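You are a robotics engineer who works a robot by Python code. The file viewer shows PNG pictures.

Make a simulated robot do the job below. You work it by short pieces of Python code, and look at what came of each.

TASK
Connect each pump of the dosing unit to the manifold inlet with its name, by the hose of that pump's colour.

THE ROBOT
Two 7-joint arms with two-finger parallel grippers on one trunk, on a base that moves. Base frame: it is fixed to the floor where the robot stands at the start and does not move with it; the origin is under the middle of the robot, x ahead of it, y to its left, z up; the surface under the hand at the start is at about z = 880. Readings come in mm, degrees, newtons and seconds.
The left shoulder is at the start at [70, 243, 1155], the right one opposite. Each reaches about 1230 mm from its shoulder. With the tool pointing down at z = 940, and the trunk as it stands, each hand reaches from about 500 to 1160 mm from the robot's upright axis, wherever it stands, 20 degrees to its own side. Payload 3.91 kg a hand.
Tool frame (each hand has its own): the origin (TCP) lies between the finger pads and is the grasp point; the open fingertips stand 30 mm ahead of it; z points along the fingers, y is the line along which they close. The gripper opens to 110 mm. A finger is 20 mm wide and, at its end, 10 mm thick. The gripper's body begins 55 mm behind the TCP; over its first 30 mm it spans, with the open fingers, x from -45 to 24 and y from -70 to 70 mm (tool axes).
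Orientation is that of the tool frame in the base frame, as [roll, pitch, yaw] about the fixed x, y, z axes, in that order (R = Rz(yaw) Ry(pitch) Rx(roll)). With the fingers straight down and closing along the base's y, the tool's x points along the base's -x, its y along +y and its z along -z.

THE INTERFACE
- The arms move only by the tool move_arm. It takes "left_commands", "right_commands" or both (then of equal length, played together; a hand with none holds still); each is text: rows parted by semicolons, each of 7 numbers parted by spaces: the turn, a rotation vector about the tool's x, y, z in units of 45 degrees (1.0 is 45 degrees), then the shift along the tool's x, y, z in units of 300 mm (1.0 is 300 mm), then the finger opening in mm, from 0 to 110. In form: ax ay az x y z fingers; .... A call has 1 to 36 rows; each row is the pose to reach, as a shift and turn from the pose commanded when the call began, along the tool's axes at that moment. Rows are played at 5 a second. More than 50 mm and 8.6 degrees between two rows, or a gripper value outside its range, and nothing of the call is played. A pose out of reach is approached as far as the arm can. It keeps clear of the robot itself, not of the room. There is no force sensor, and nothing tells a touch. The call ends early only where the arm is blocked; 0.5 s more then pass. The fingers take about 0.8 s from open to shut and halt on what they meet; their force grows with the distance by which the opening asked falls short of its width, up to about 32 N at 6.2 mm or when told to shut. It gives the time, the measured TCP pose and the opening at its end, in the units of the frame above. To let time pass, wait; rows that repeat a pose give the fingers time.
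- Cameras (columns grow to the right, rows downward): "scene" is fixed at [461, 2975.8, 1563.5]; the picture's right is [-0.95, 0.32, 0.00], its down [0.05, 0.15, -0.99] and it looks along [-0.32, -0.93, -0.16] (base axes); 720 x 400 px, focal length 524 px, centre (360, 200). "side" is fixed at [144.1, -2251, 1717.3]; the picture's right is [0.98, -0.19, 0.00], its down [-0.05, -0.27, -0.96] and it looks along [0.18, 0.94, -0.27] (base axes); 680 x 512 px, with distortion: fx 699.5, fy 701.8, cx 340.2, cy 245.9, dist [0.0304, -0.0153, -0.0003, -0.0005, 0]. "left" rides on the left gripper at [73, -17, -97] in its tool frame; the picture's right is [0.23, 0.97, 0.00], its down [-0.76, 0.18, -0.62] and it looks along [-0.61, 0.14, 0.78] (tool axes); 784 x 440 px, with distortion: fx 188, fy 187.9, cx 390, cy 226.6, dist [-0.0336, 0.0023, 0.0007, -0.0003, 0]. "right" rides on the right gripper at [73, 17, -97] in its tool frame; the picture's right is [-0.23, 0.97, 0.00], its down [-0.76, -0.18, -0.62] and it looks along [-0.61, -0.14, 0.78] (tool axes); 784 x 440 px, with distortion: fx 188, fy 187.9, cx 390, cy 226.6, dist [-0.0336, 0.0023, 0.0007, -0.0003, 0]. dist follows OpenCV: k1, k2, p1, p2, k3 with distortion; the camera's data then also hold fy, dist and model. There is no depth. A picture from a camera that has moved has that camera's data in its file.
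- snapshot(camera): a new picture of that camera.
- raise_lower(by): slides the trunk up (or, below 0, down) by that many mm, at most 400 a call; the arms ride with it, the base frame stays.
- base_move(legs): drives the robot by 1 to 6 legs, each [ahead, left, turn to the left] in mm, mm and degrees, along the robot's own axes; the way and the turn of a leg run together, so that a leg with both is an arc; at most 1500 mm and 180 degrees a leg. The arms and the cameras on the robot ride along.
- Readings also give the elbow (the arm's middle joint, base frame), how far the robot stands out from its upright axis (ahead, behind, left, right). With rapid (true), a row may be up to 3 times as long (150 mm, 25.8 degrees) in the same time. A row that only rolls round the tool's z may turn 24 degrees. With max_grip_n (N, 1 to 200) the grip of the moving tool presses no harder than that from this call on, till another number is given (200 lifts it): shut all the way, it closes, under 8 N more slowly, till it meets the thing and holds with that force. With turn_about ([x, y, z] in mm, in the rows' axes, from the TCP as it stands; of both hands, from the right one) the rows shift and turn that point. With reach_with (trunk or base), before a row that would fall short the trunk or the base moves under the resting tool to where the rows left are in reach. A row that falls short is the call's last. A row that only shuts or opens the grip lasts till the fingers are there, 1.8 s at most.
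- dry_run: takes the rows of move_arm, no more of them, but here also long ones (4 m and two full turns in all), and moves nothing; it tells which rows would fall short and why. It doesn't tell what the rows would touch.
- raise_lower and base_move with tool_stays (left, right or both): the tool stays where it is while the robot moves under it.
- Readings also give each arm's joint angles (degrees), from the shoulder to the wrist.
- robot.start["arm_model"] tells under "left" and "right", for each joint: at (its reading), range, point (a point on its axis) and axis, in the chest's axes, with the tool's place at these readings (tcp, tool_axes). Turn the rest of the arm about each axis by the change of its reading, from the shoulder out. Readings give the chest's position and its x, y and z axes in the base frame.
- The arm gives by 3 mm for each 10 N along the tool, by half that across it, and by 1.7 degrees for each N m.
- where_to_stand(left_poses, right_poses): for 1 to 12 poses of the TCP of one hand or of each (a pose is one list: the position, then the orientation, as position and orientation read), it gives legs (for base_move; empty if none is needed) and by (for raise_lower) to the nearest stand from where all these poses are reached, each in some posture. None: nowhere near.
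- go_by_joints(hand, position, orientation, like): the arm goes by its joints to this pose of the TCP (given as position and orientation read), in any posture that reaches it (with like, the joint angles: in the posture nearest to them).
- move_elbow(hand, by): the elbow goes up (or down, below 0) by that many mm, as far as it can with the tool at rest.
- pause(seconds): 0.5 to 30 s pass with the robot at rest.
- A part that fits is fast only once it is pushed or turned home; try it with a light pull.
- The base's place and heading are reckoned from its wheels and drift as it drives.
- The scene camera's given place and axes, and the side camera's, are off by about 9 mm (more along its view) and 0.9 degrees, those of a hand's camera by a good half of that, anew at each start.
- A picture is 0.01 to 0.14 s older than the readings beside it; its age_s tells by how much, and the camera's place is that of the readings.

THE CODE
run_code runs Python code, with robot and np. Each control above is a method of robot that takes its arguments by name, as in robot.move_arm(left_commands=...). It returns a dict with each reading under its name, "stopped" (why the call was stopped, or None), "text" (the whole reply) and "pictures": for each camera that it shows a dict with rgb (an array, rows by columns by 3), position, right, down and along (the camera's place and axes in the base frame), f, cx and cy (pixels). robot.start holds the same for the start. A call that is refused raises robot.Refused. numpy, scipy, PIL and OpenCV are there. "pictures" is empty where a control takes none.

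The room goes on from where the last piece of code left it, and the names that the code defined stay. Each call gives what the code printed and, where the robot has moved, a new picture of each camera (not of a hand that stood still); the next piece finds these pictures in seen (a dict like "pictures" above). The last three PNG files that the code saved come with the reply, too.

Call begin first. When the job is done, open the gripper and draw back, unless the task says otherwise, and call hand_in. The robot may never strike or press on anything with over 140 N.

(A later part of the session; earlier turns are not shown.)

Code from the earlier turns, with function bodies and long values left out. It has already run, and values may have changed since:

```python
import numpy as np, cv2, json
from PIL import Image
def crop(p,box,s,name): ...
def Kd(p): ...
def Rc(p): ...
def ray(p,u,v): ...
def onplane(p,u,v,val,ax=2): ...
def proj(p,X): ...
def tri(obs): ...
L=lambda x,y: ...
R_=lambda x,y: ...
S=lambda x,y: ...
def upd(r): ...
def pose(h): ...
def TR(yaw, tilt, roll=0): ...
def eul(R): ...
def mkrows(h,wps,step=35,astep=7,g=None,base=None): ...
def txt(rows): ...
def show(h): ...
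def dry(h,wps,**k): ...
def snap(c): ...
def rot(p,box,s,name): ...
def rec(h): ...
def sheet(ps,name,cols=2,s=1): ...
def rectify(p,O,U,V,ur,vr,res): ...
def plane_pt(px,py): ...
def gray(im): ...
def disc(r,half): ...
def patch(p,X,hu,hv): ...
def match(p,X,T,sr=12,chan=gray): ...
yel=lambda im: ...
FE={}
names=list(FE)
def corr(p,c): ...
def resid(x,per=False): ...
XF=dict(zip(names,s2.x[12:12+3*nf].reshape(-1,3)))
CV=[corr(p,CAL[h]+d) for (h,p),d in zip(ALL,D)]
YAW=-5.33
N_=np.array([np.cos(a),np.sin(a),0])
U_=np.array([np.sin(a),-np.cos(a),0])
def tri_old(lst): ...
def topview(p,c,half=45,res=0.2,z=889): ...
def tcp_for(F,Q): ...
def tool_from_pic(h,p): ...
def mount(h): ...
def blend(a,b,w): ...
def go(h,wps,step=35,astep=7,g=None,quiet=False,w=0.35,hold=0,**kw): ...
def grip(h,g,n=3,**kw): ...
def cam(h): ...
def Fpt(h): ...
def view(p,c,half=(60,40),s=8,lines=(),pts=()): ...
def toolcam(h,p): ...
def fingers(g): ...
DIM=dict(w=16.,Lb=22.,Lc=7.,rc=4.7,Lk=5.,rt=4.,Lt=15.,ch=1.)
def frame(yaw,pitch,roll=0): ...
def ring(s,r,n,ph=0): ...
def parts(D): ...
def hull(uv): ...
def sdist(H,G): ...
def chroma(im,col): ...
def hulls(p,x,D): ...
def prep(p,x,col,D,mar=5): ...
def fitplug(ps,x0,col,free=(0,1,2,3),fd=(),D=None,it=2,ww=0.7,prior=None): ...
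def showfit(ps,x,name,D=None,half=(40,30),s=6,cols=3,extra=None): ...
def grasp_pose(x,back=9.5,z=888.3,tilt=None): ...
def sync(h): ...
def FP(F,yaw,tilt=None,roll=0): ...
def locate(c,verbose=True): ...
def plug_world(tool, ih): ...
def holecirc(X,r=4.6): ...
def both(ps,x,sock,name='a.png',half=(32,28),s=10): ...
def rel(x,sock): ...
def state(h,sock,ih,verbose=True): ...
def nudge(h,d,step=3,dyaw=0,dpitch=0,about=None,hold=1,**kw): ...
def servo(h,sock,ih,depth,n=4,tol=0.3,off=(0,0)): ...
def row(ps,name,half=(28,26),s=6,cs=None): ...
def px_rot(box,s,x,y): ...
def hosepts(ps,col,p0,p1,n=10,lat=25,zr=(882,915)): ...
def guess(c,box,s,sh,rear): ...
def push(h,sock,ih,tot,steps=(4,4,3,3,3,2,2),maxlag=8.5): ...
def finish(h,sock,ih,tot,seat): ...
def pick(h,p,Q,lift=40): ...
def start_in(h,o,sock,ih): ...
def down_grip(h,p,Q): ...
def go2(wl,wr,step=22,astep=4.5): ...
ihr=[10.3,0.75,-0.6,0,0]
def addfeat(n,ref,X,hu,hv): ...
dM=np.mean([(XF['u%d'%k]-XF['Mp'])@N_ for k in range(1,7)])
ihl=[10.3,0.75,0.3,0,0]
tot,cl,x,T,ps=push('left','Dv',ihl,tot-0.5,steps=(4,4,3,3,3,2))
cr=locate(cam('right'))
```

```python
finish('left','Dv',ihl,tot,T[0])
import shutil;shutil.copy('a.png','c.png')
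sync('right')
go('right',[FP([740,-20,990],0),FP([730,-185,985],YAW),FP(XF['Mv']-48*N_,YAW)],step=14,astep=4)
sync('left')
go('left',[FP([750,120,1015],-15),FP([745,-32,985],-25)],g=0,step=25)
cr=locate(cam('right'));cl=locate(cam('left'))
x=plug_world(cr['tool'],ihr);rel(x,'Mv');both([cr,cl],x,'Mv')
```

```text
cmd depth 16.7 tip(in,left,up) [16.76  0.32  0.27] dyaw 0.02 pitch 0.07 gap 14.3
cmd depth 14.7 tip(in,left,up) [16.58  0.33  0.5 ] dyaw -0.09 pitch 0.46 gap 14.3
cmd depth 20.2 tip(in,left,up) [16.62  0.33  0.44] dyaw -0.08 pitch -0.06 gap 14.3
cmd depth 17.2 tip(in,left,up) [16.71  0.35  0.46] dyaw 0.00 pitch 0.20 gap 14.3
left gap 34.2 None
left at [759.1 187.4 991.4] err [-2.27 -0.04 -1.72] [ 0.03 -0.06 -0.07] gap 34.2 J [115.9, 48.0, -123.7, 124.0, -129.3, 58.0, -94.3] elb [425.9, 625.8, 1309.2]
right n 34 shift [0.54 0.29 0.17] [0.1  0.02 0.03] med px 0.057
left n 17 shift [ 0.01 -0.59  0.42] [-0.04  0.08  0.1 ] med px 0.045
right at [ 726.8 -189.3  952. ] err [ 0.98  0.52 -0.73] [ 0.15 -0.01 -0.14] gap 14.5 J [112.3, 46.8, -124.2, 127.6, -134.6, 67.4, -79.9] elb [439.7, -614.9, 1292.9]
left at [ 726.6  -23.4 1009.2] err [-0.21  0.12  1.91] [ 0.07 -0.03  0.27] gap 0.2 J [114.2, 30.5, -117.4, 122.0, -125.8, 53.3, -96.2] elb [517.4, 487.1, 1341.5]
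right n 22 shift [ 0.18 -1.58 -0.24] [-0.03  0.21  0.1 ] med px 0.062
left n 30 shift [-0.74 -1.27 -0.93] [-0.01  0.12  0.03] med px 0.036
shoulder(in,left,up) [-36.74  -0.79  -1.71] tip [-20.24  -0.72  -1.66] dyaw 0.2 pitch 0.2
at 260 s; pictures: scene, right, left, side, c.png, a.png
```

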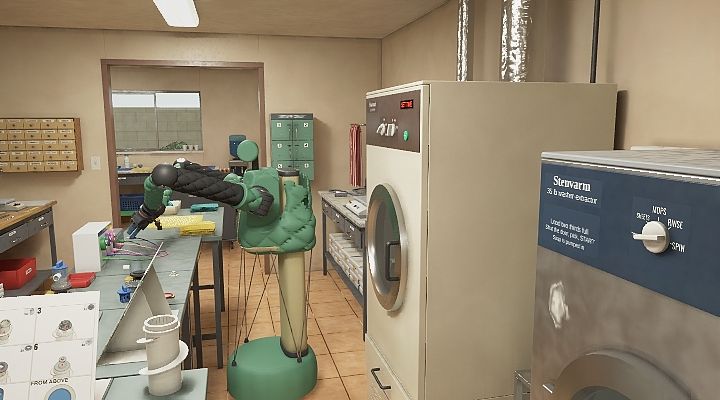

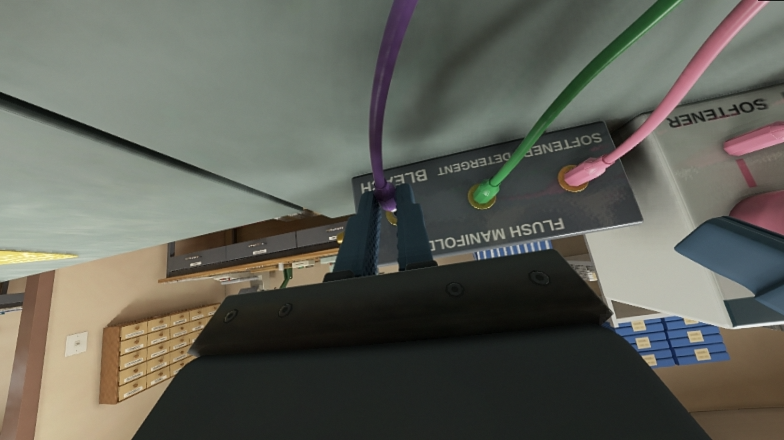

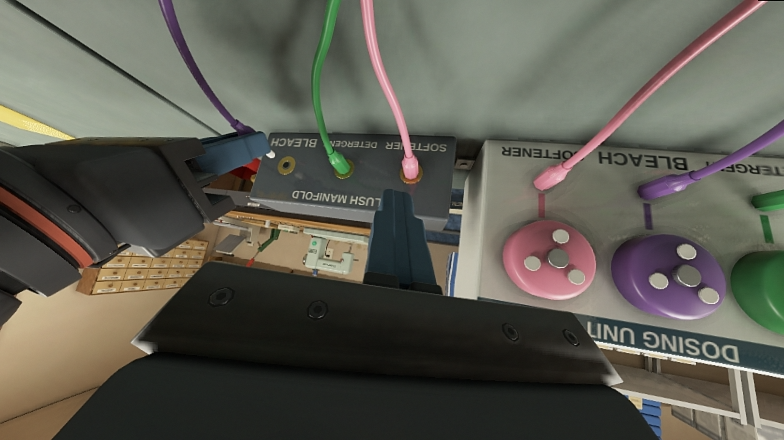

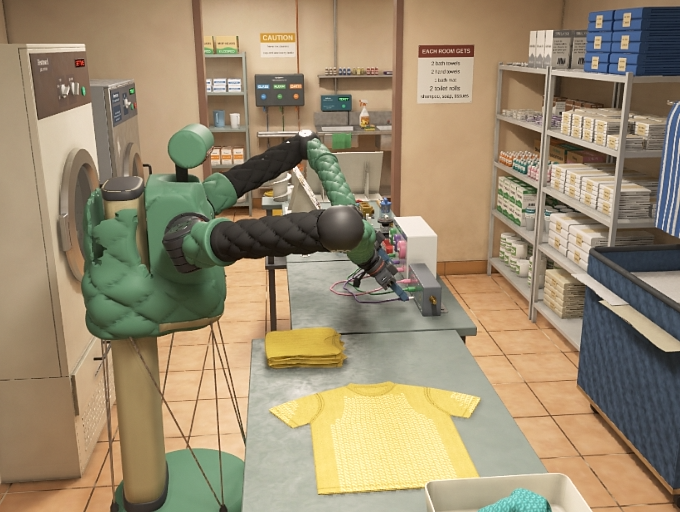

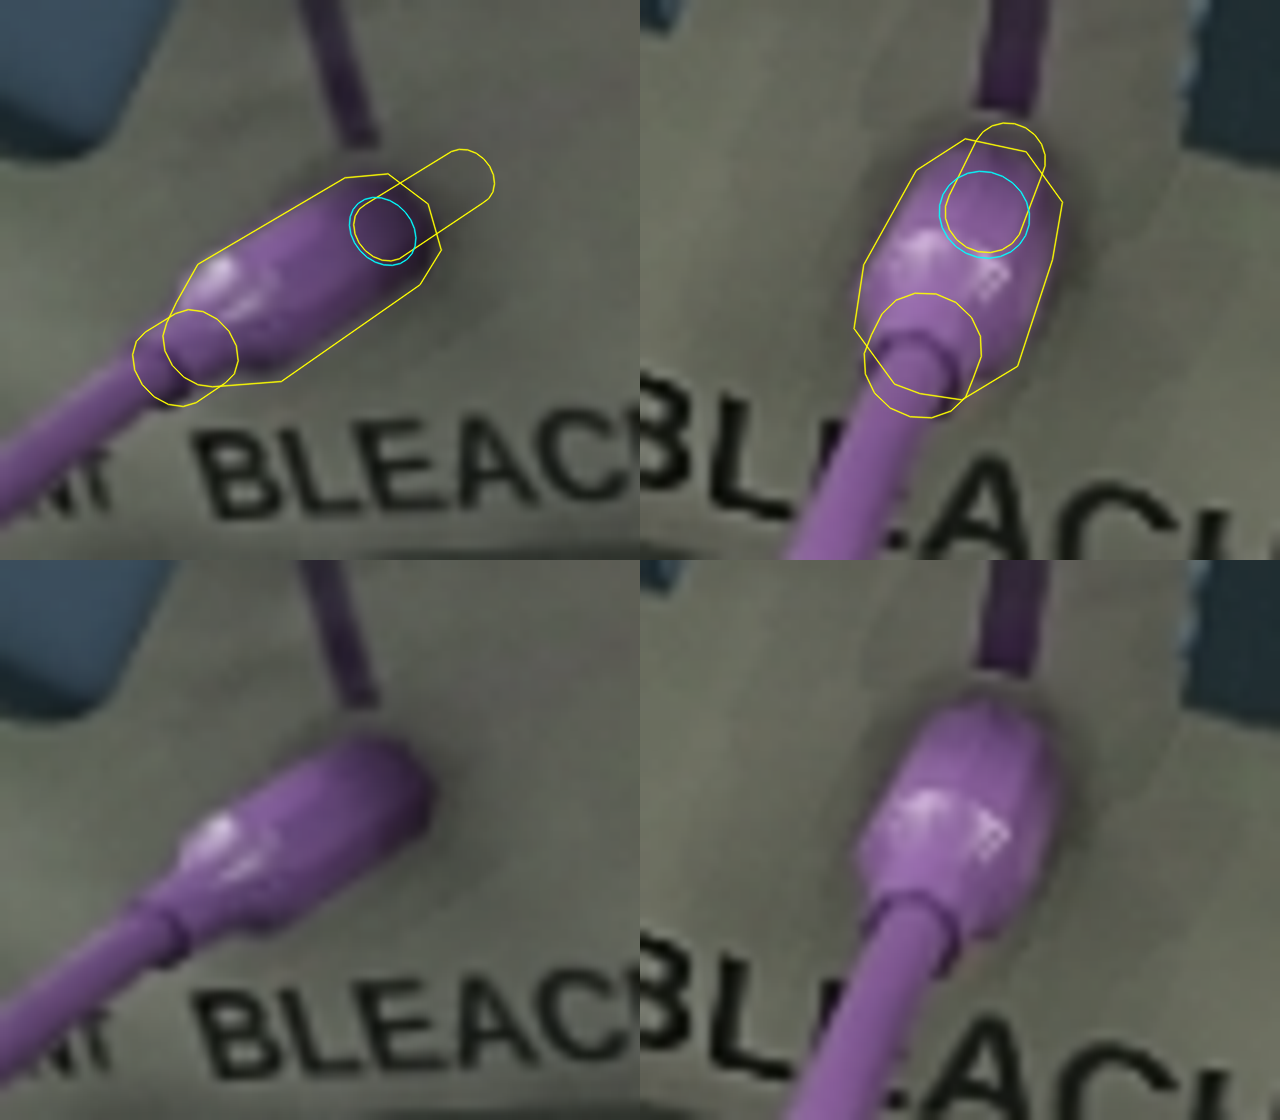

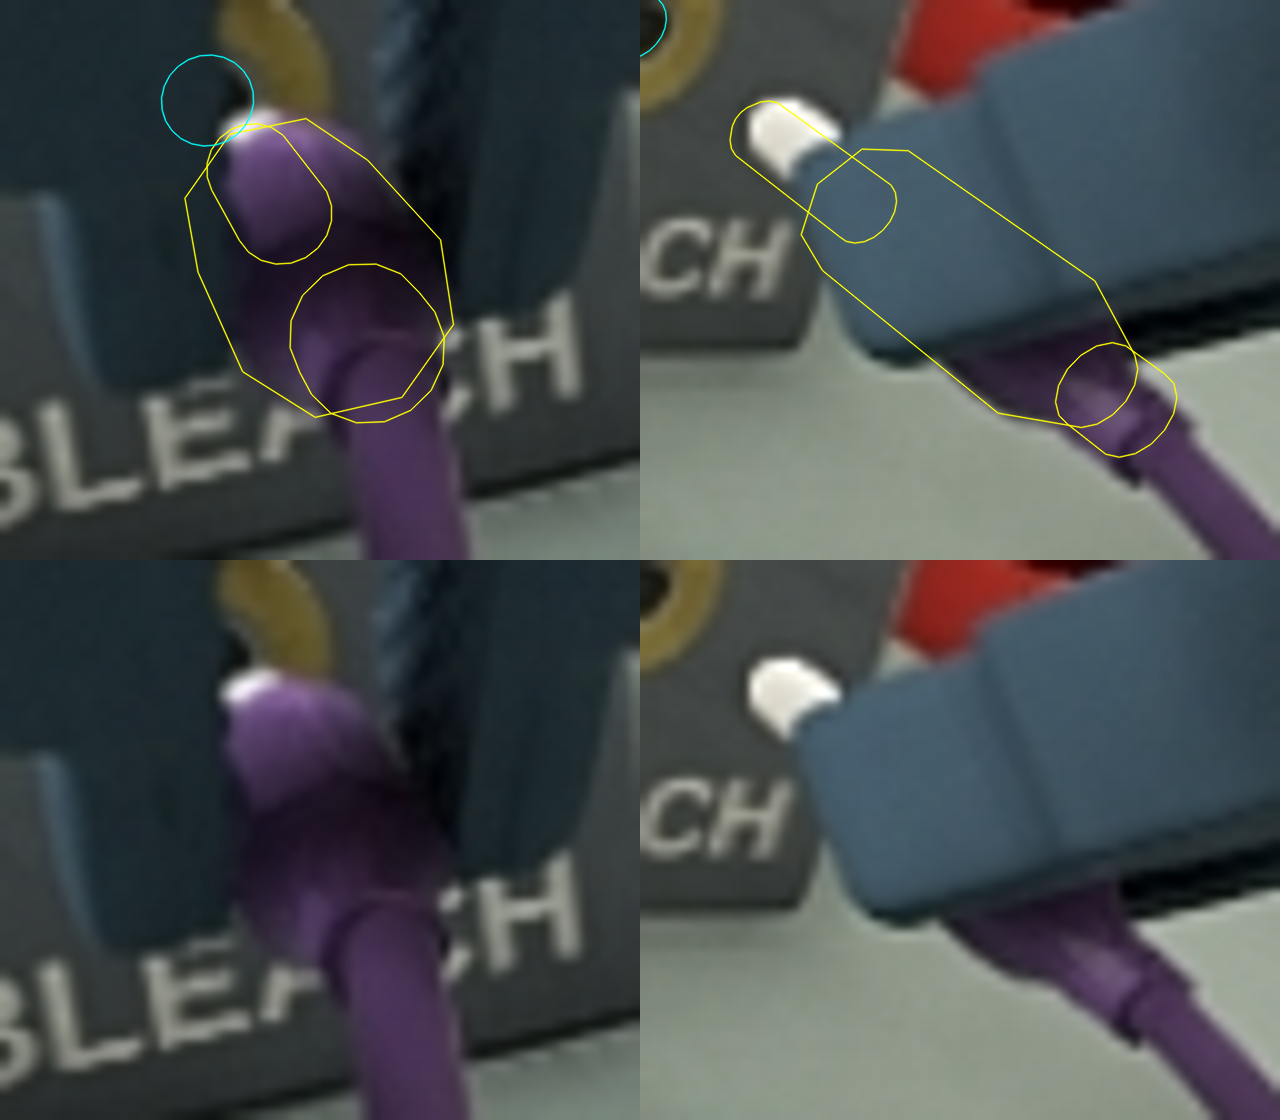

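```python
ihr=[8.2,0.6,0.9,0,4.0]
x=plug_world(cr['tool'],ihr);rel(x,'Mv');both([cr,cl],x,'Mv')
```

```text
shoulder(in,left,up) [-38.85  -0.96  -0.22] tip [-22.39  -0.9    0.98] dyaw 0.2 pitch 4.2
at 260 s; pictures: a.png
```

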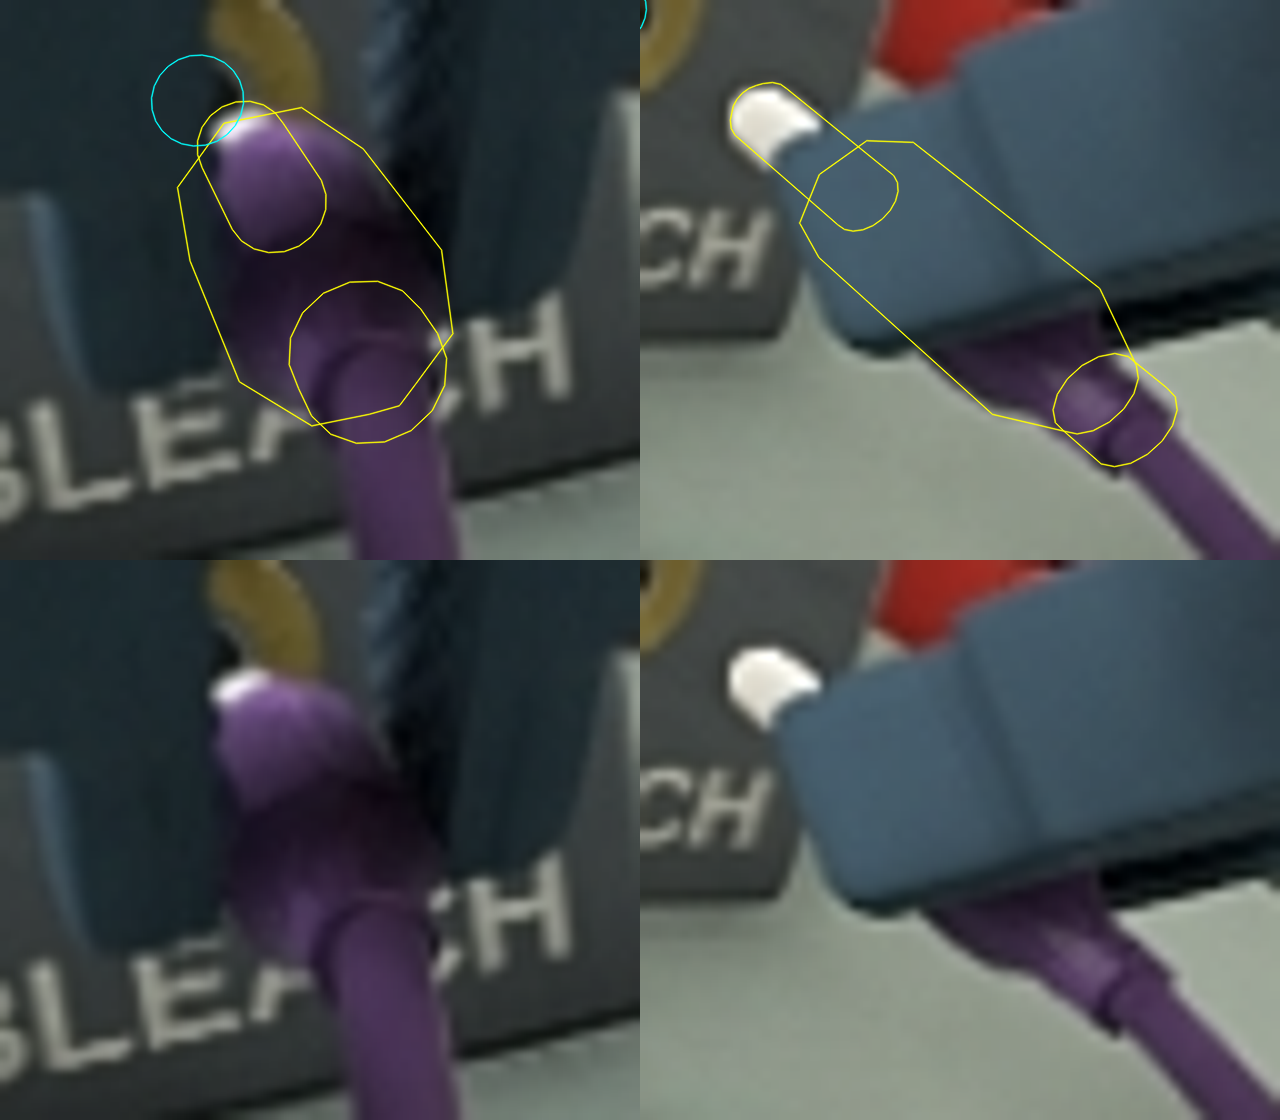

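```python
ihr=[8.2,0.6,0.6,0,3.6]
servo('right','Mv',ihr,-10,n=1)
cr,x,T=servo('right','Mv',ihr,-3.0,tol=0.45)
cl=locate(cam('left'));both([cr,cl],x,'Mv')
```

```text
tip(in,left,up) [-22.38  -0.9    0.57] dyaw 0.22 pitch 3.78 gap 14.5
tip(in,left,up) [-8.94  2.12  0.59] dyaw 0.21 pitch 0.04 gap 14.5
tip(in,left,up) [-8.94  2.12  0.59] dyaw 0.21 pitch 0.04 gap 14.5
tip(in,left,up) [-4.07 -0.25 -0.27] dyaw 0.06 pitch -0.09 gap 14.5
tip(in,left,up) [-2.8  -0.03  1.18] dyaw 0.09 pitch -0.03 gap 14.5
tip(in,left,up) [-3.16  0.01 -0.46] dyaw 0.07 pitch -0.08 gap 14.5
tip(in,left,up) [-3.07 -0.07 -0.43] dyaw 0.06 pitch -0.07 gap 14.5
left n 29 shift [-0.99  0.33  1.35] [-0.04  0.12 -0.03] med px 0.046
at 264 s; pictures: scene, right, side, a.png
```

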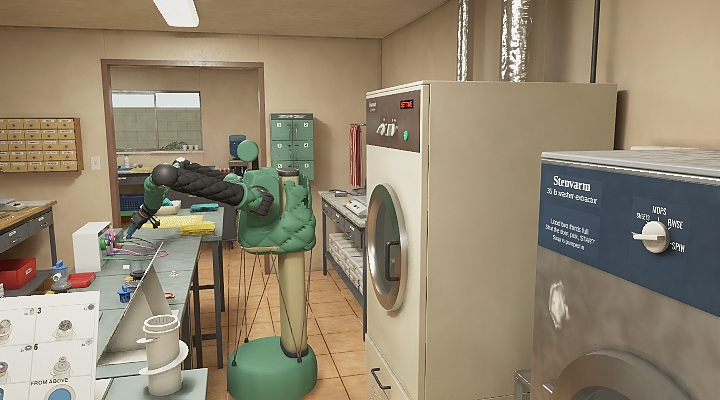

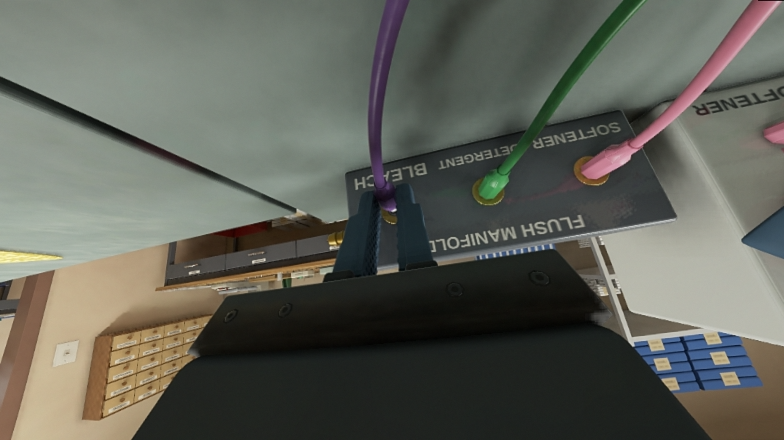

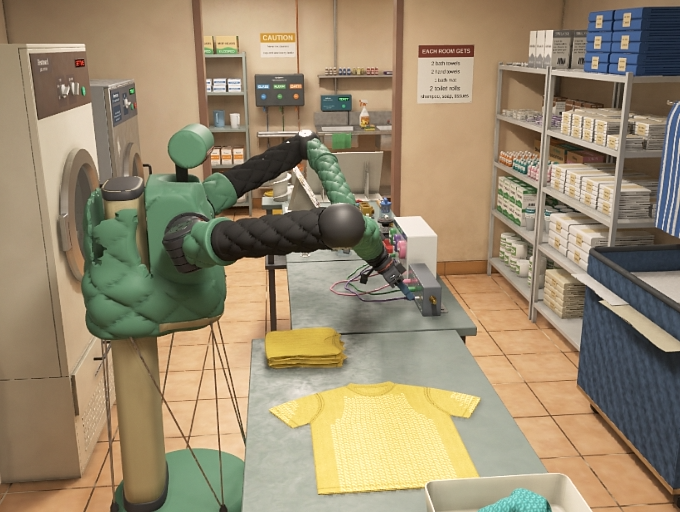

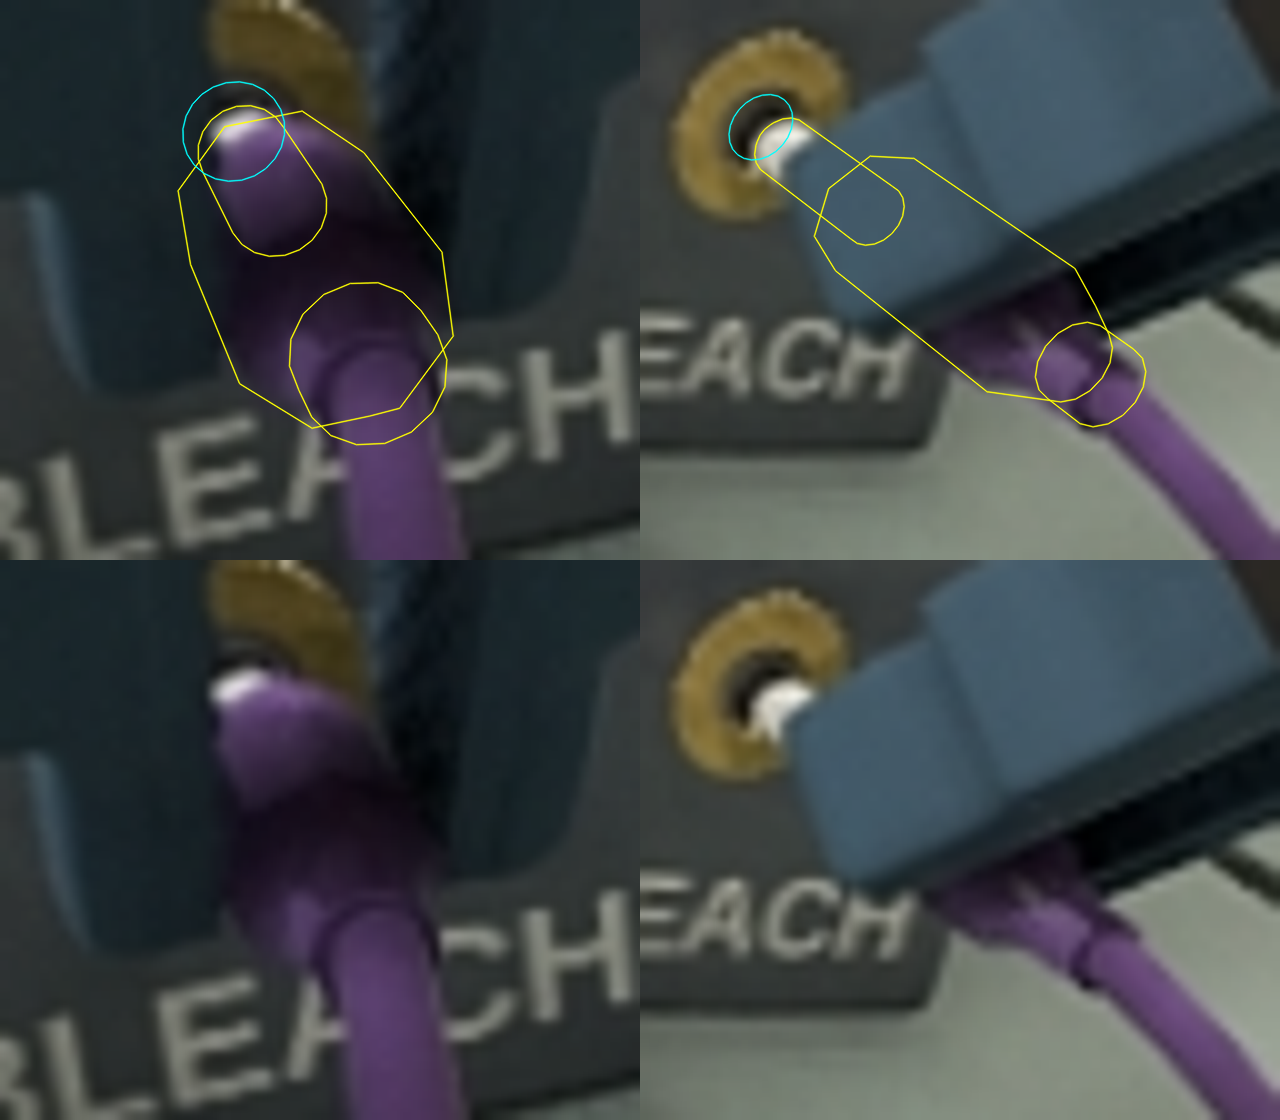

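```python
nudge('right',[7.5,0.05,0.6],step=2);tot=T[0]+7.5
cr,x,T=state('right','Mv',ihr);cl=locate(cam('left'));both([cr,cl],x,'Mv','c.png')
if tot-T[0]<1.6:
    tot,cr,x,T,ps=push('right','Mv',ihr,tot,steps=(4,4,3,3,3,2))
    cl=locate(cam('left'));both([cr,cl],x,'Mv');row(ps,'b.png',s=4)
```

```text
tip(in,left,up) [3.32 0.56 0.6 ] dyaw 0.08 pitch -0.26 gap 14.5
left n 29 shift [-0.93  0.27  1.38] [-0.03  0.12 -0.03] med px 0.042
cmd depth 8.4 tip(in,left,up) [7.55 0.53 0.63] dyaw -0.02 pitch -0.42 gap 14.5
cmd depth 12.4 tip(in,left,up) [8.89 0.54 0.63] dyaw 0.00 pitch -0.61 gap 14.5
cmd depth 15.4 tip(in,left,up) [10.42  0.56  0.6 ] dyaw -0.02 pitch -0.88 gap 14.5
cmd depth 18.4 tip(in,left,up) [14.02  0.5   0.55] dyaw -0.06 pitch -0.61 gap 14.5
cmd depth 21.4 tip(in,left,up) [14.81  0.51  0.52] dyaw 0.05 pitch -0.93 gap 14.5
cmd depth 23.4 tip(in,left,up) [15.03  0.45  0.34] dyaw 0.09 pitch -1.32 gap 14.5
left n 27 shift [-1.07 -0.17 -0.19] [ 0.06  0.06 -0.06] med px 0.052
at 271 s; pictures: scene, right, side, c.png, a.png, b.png
```

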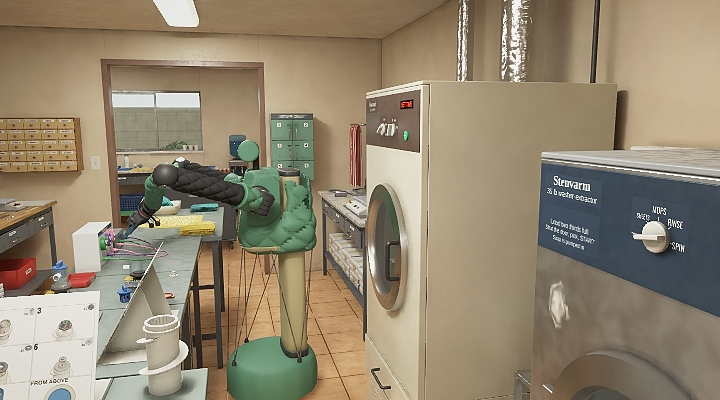

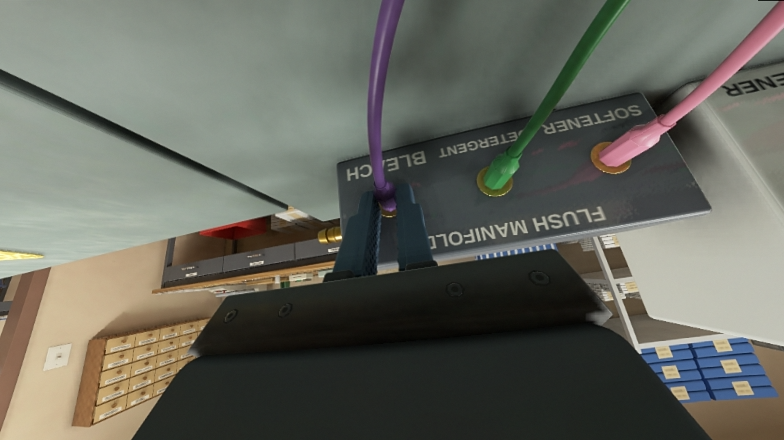

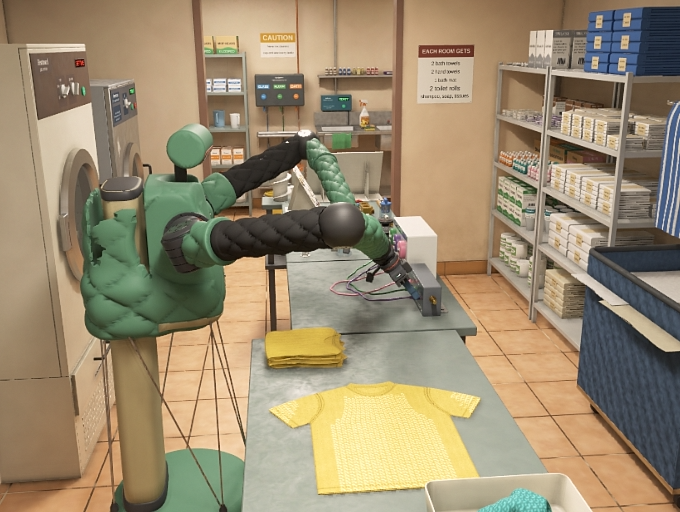

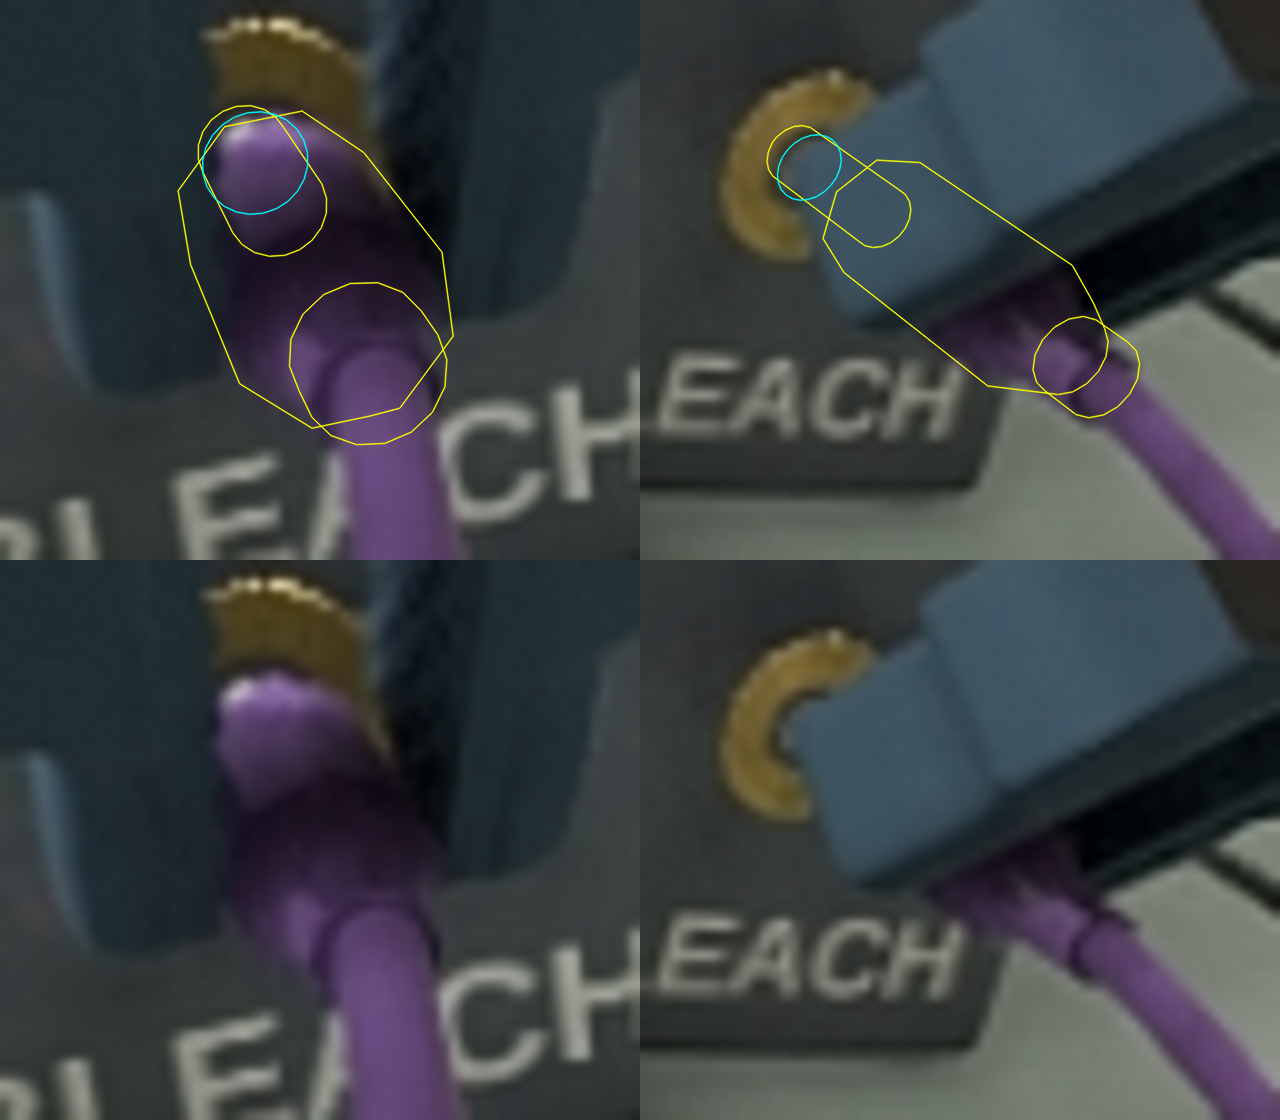

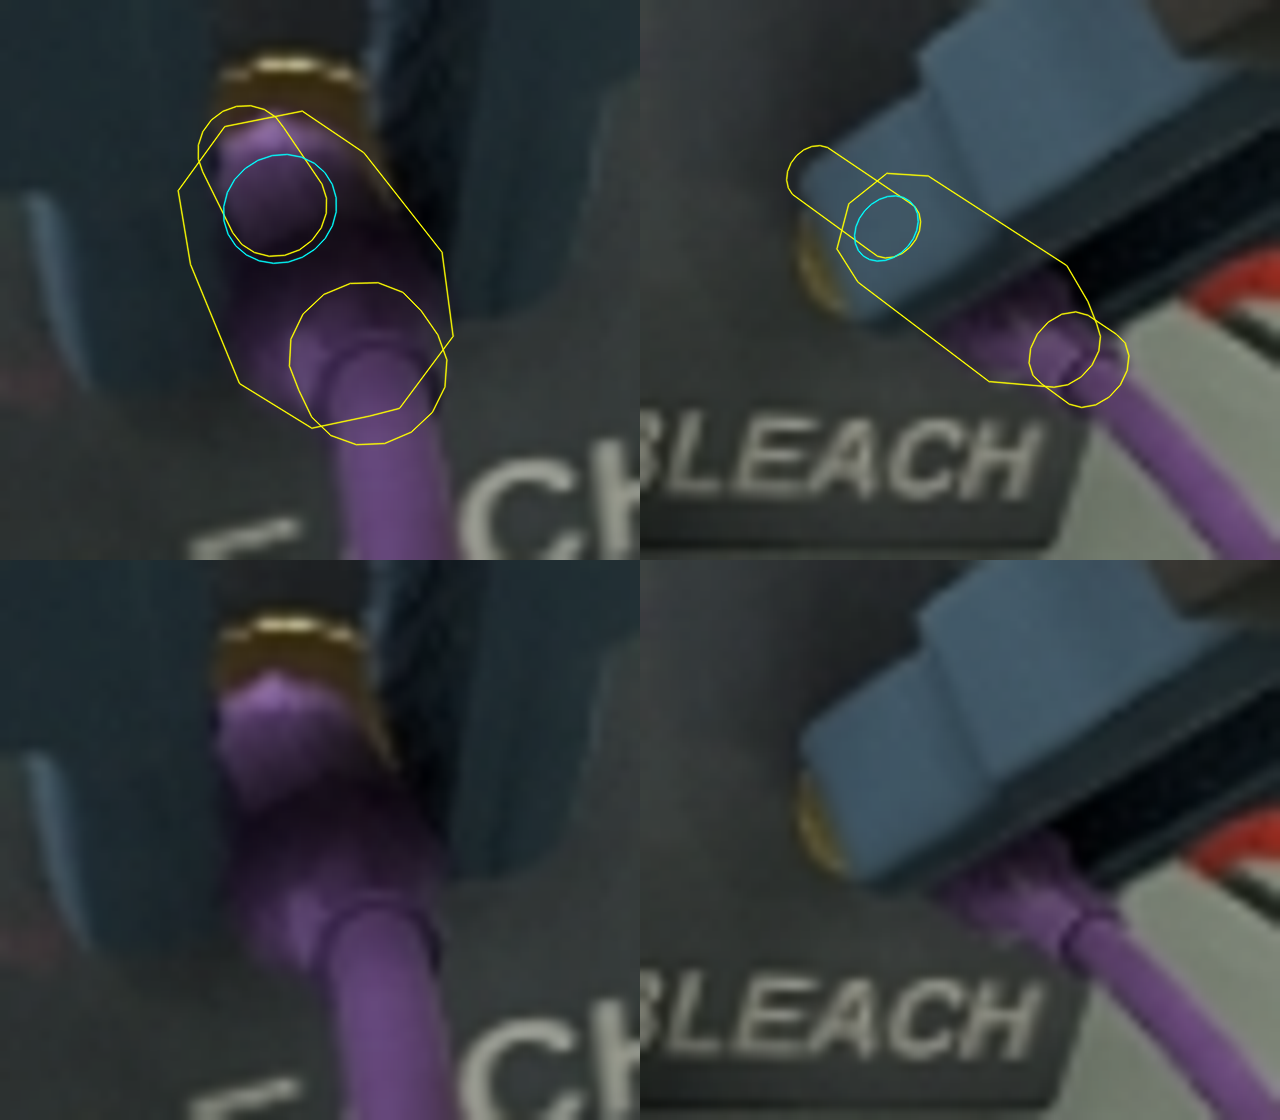

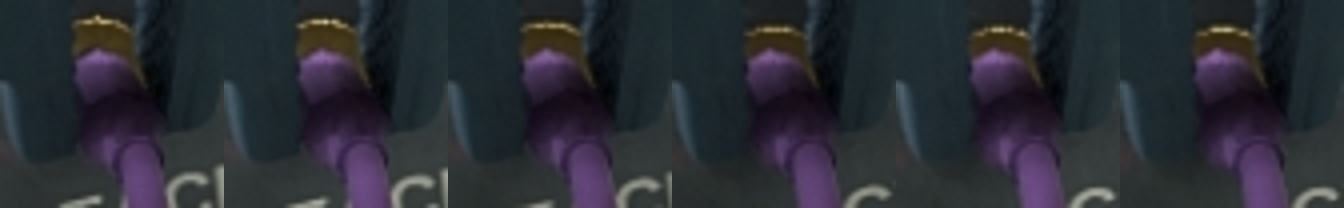

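```python
finish('right','Mv',ihr,tot,15.0)
```

```text
cmd depth 15.0 tip(in,left,up) [14.97  0.35  0.4 ] dyaw 0.05 pitch -0.37 gap 14.4
cmd depth 13.0 tip(in,left,up) [14.59  0.3   0.5 ] dyaw -0.06 pitch -0.05 gap 14.4
cmd depth 18.5 tip(in,left,up) [14.89  0.33  0.4 ] dyaw 0.06 pitch -0.43 gap 14.4
cmd depth 15.5 tip(in,left,up) [14.94  0.34  0.38] dyaw 0.02 pitch -0.30 gap 14.4
right gap 34.2 None
right at [ 726.4 -190.2  995.1] err [-1.56  0.27 -0.65] [-0.05 -0.06 -0.04] gap 34.2 J [116.7, 47.2, -122.4, 126.8, -123.9, 67.2, -85.6] elb [428.4, -618.1, 1317.8]
right n 22 shift [ 0.6  -0.2  -0.48] [0.04 0.26 0.1 ] med px 0.068
left n 29 shift [-1.09 -0.06 -0.14] [ 0.05  0.05 -0.06] med px 0.044
at 277 s; pictures: scene, right, side, a.png
```

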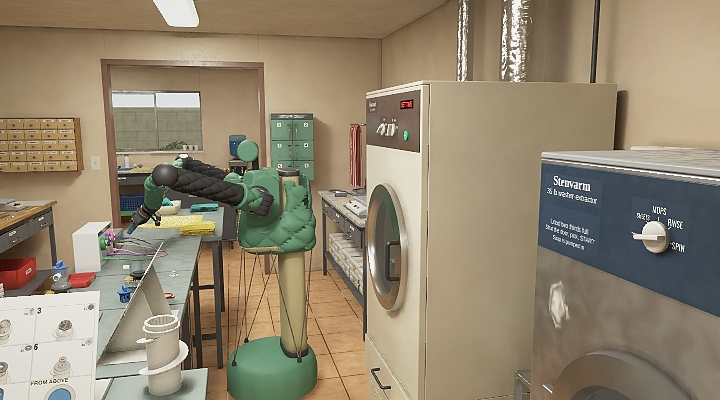

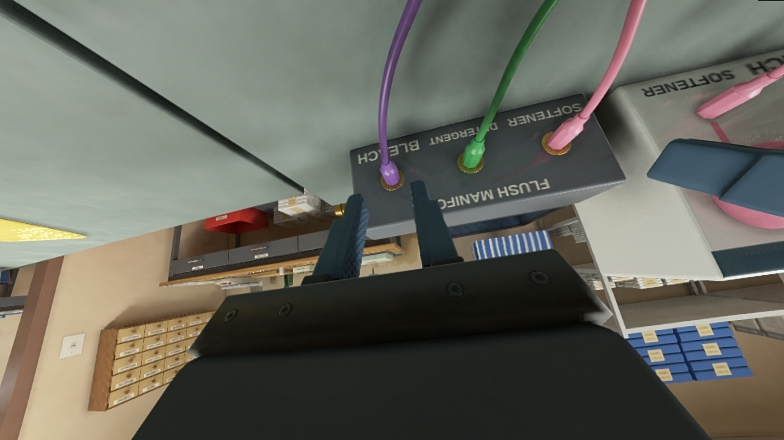

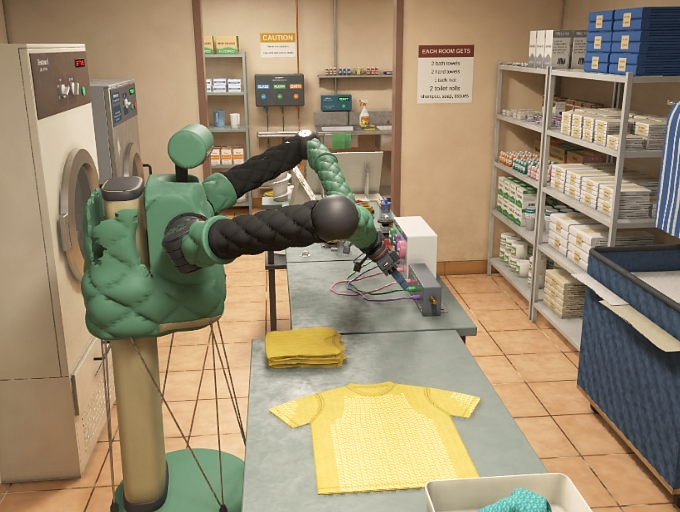

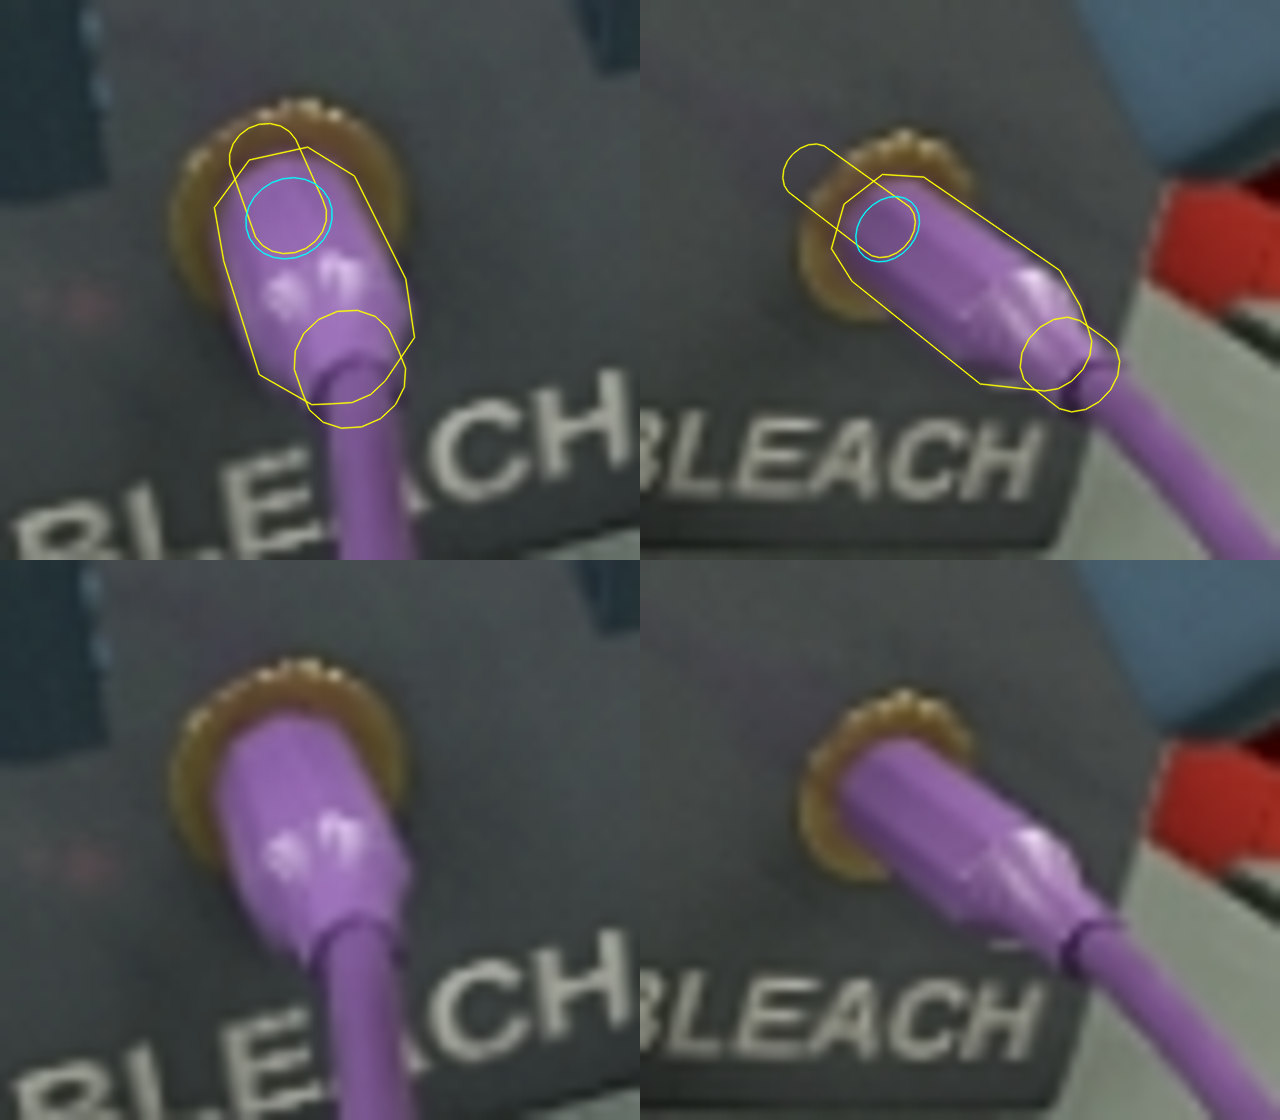

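```python
sync('left');sync('right')
go('left',[FP([730,150,1030],-15,30),FP([785,330,985],-50,25)],g=110,step=25)
v1=locate(cam('left'))
go('right',[FP([730,-230,1000],10,30),FP([770,-215,1000],55,25)],g=110,step=25)
v2=locate(cam('right'))
def strip(p,socks,z=930):
    return np.hstack([rectify(p,XF[s_],U_,-N_,(-22,22),(-8,55),0.125) for s_ in socks])
im=np.vstack([strip(v1,['Dg','Dv','Dp']),strip(v2,['Mp','Mg','Mv'])]).copy()
for y0 in(0,504):
    for d in(0,32): cv2.line(im,(0,y0+int((8+d)*8)),(im.shape[1],y0+int((8+d)*8)),(255,255,0),1)
Image.fromarray(im).save('a.png')
```

```text
STOPPED/OFF None time: 281.8
left_position: [765.0, 297.8, 1019.9]
left_orientation: [-179.9, 26.3, 137.7]
left_finger_gap: 110.1
left_joint angles: [97.8, 63.7, -95.6, 113.6, -90.3, 63.4, -171.8]
left_elbow: [339.7, 712.3, 1197.0]
left hand out of reach, approached as far as the arm can: row 16 (row 16: joint 7 at its end (1 is at the shoulder); short by 21.0 mm and 4.0 degrees)
right_position: [727.6, -188.9, 995.6]
right_orientation: [179.9, 38.1, 174.3]
right_finger_gap: 34.2
right_joint angles: [116.4, 47.2, -122.5, 126.6, -124.1, 67.1, -85.5]
right_elbow: [430.2, -615.2, 1320.7]
left joints allow a turn about the tool's z of: [0.0, -340.0]
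trunk travel left (down, up): [-606.0, 334.0]
robot x, y, heading: [-1.6, -0.4, -0.1]
stands out: [824.0, 270.0, 798.0, 710.0]
chest position: [10.3, 0.8, 1162.3]
chest axes: [[1.0, 0.0, -0.0087], [0.0, 1.0, -0.001], [0.0087, 0.001, 1.0]]
left at [ 765.   297.8 1019.9] err [-11.85 -41.91   7.71] [-1.   -0.84  7.66] gap 110.1 J [97.8, 63.7, -95.6, 113.6, -90.3, 63.4, -171.8] elb [339.7, 712.3, 1197.0]
left n 9 shift [-0.97 -0.46  0.09] [ 0.01 -0.1  -0.  ] med px 0.05
right at [ 757.7 -227.3 1025.7] err [-5.03 -1.91 -1.49] [ 0.42 -0.44 -6.14] gap 109.6 J [102.6, 57.8, -100.2, 114.4, -87.7, 62.1, -172.0] elb [382.6, -679.5, 1222.3]
right n 11 shift [ 0.48  0.04 -0.5 ] [ 0.   -0.11 -0.08] med px 0.037
at 285 s; pictures: scene, right, left, side, a.png
```

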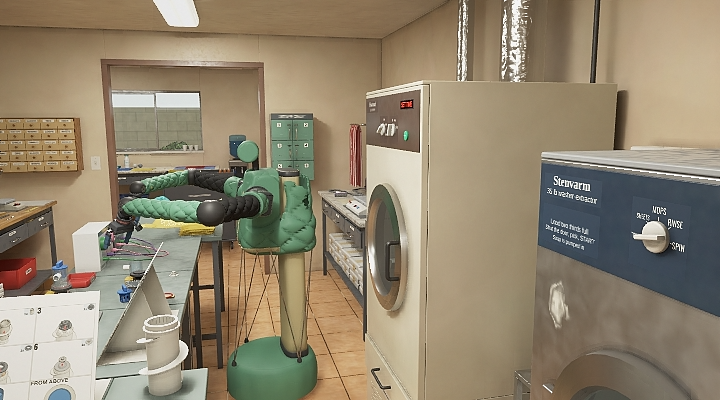

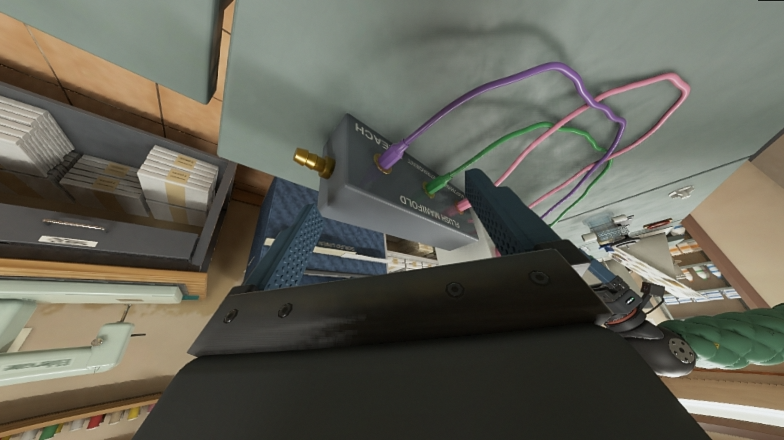

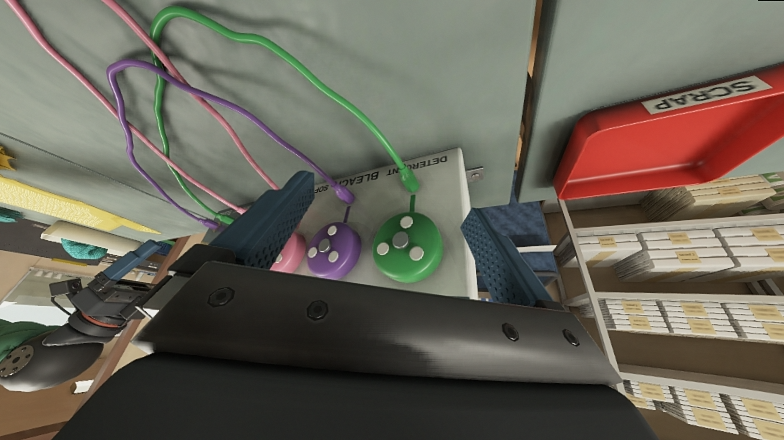

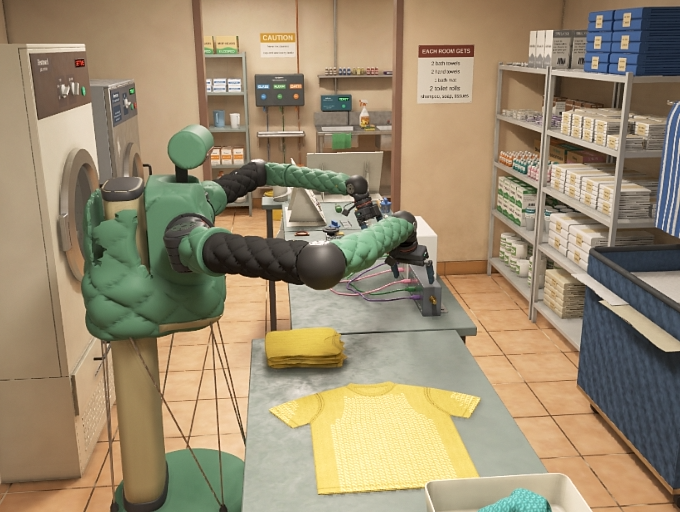

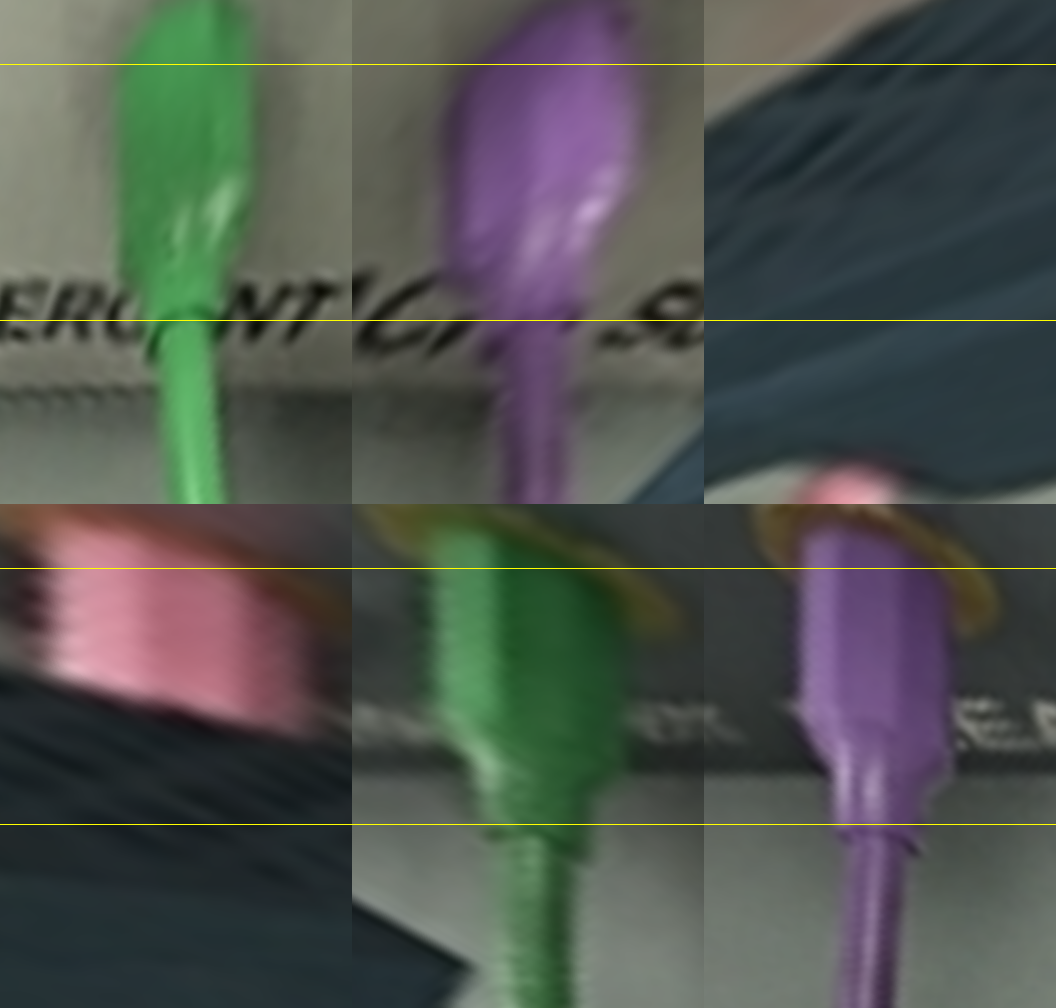

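```python
sync('left');sync('right')
go('left',[FP([720,280,1030],-25,28),FP([660,200,1050],-5,30)],g=110,step=25)
go('right',[FP([720,-220,1040],25,25),FP([650,-120,1040],-5,30)],g=110,step=25)
upd(robot.pause(seconds=3))
v1=locate(cam('left'));v2=locate(cam('right'))
ims=[]
for p,ss in((v1,['Dg','Dv','Dp']),(v2,['Mp','Mg','Mv'])):
    r_=[]
    for s_ in ss:
        Hs=hulls(p,np.r_[XF[s_],YAW,0],DIM);c=np.vstack(Hs[:2]).mean(0)
        r_.append(view(p,c,(24,24),9,[(H,(255,255,0)) for H in Hs[:2]]))
    ims.append(np.hstack(r_))
Image.fromarray(np.vstack(ims)).save('a.png')
rot(v1,(60,0,560,280),2.7,'b.png')
```

```text
left at [ 643.6  204.3 1074.2] err [-1.46  2.99 -1.78] [ 0.26 -0.02  0.15] gap 110.1 J [105.0, 58.5, -95.8, 133.9, -108.6, 80.0, -107.3] elb [374.4, 685.3, 1239.5]
right at [ 634.4 -118.1 1066. ] err [-0.66  0.59  0.02] [-0.48 -0.56 -0.15] gap 109.6 J [108.5, 45.5, -100.2, 133.2, -109.5, 85.3, -85.9] elb [456.5, -603.0, 1283.5]
left n 29 shift [-0.13  0.84 -0.5 ] [-0.01  0.01  0.06] med px 0.045
right n 28 shift [-0.64  0.69 -0.36] [ 0.08  0.01 -0.  ] med px 0.084
at 294 s; pictures: scene, right, left, side, a.png, b.png
```

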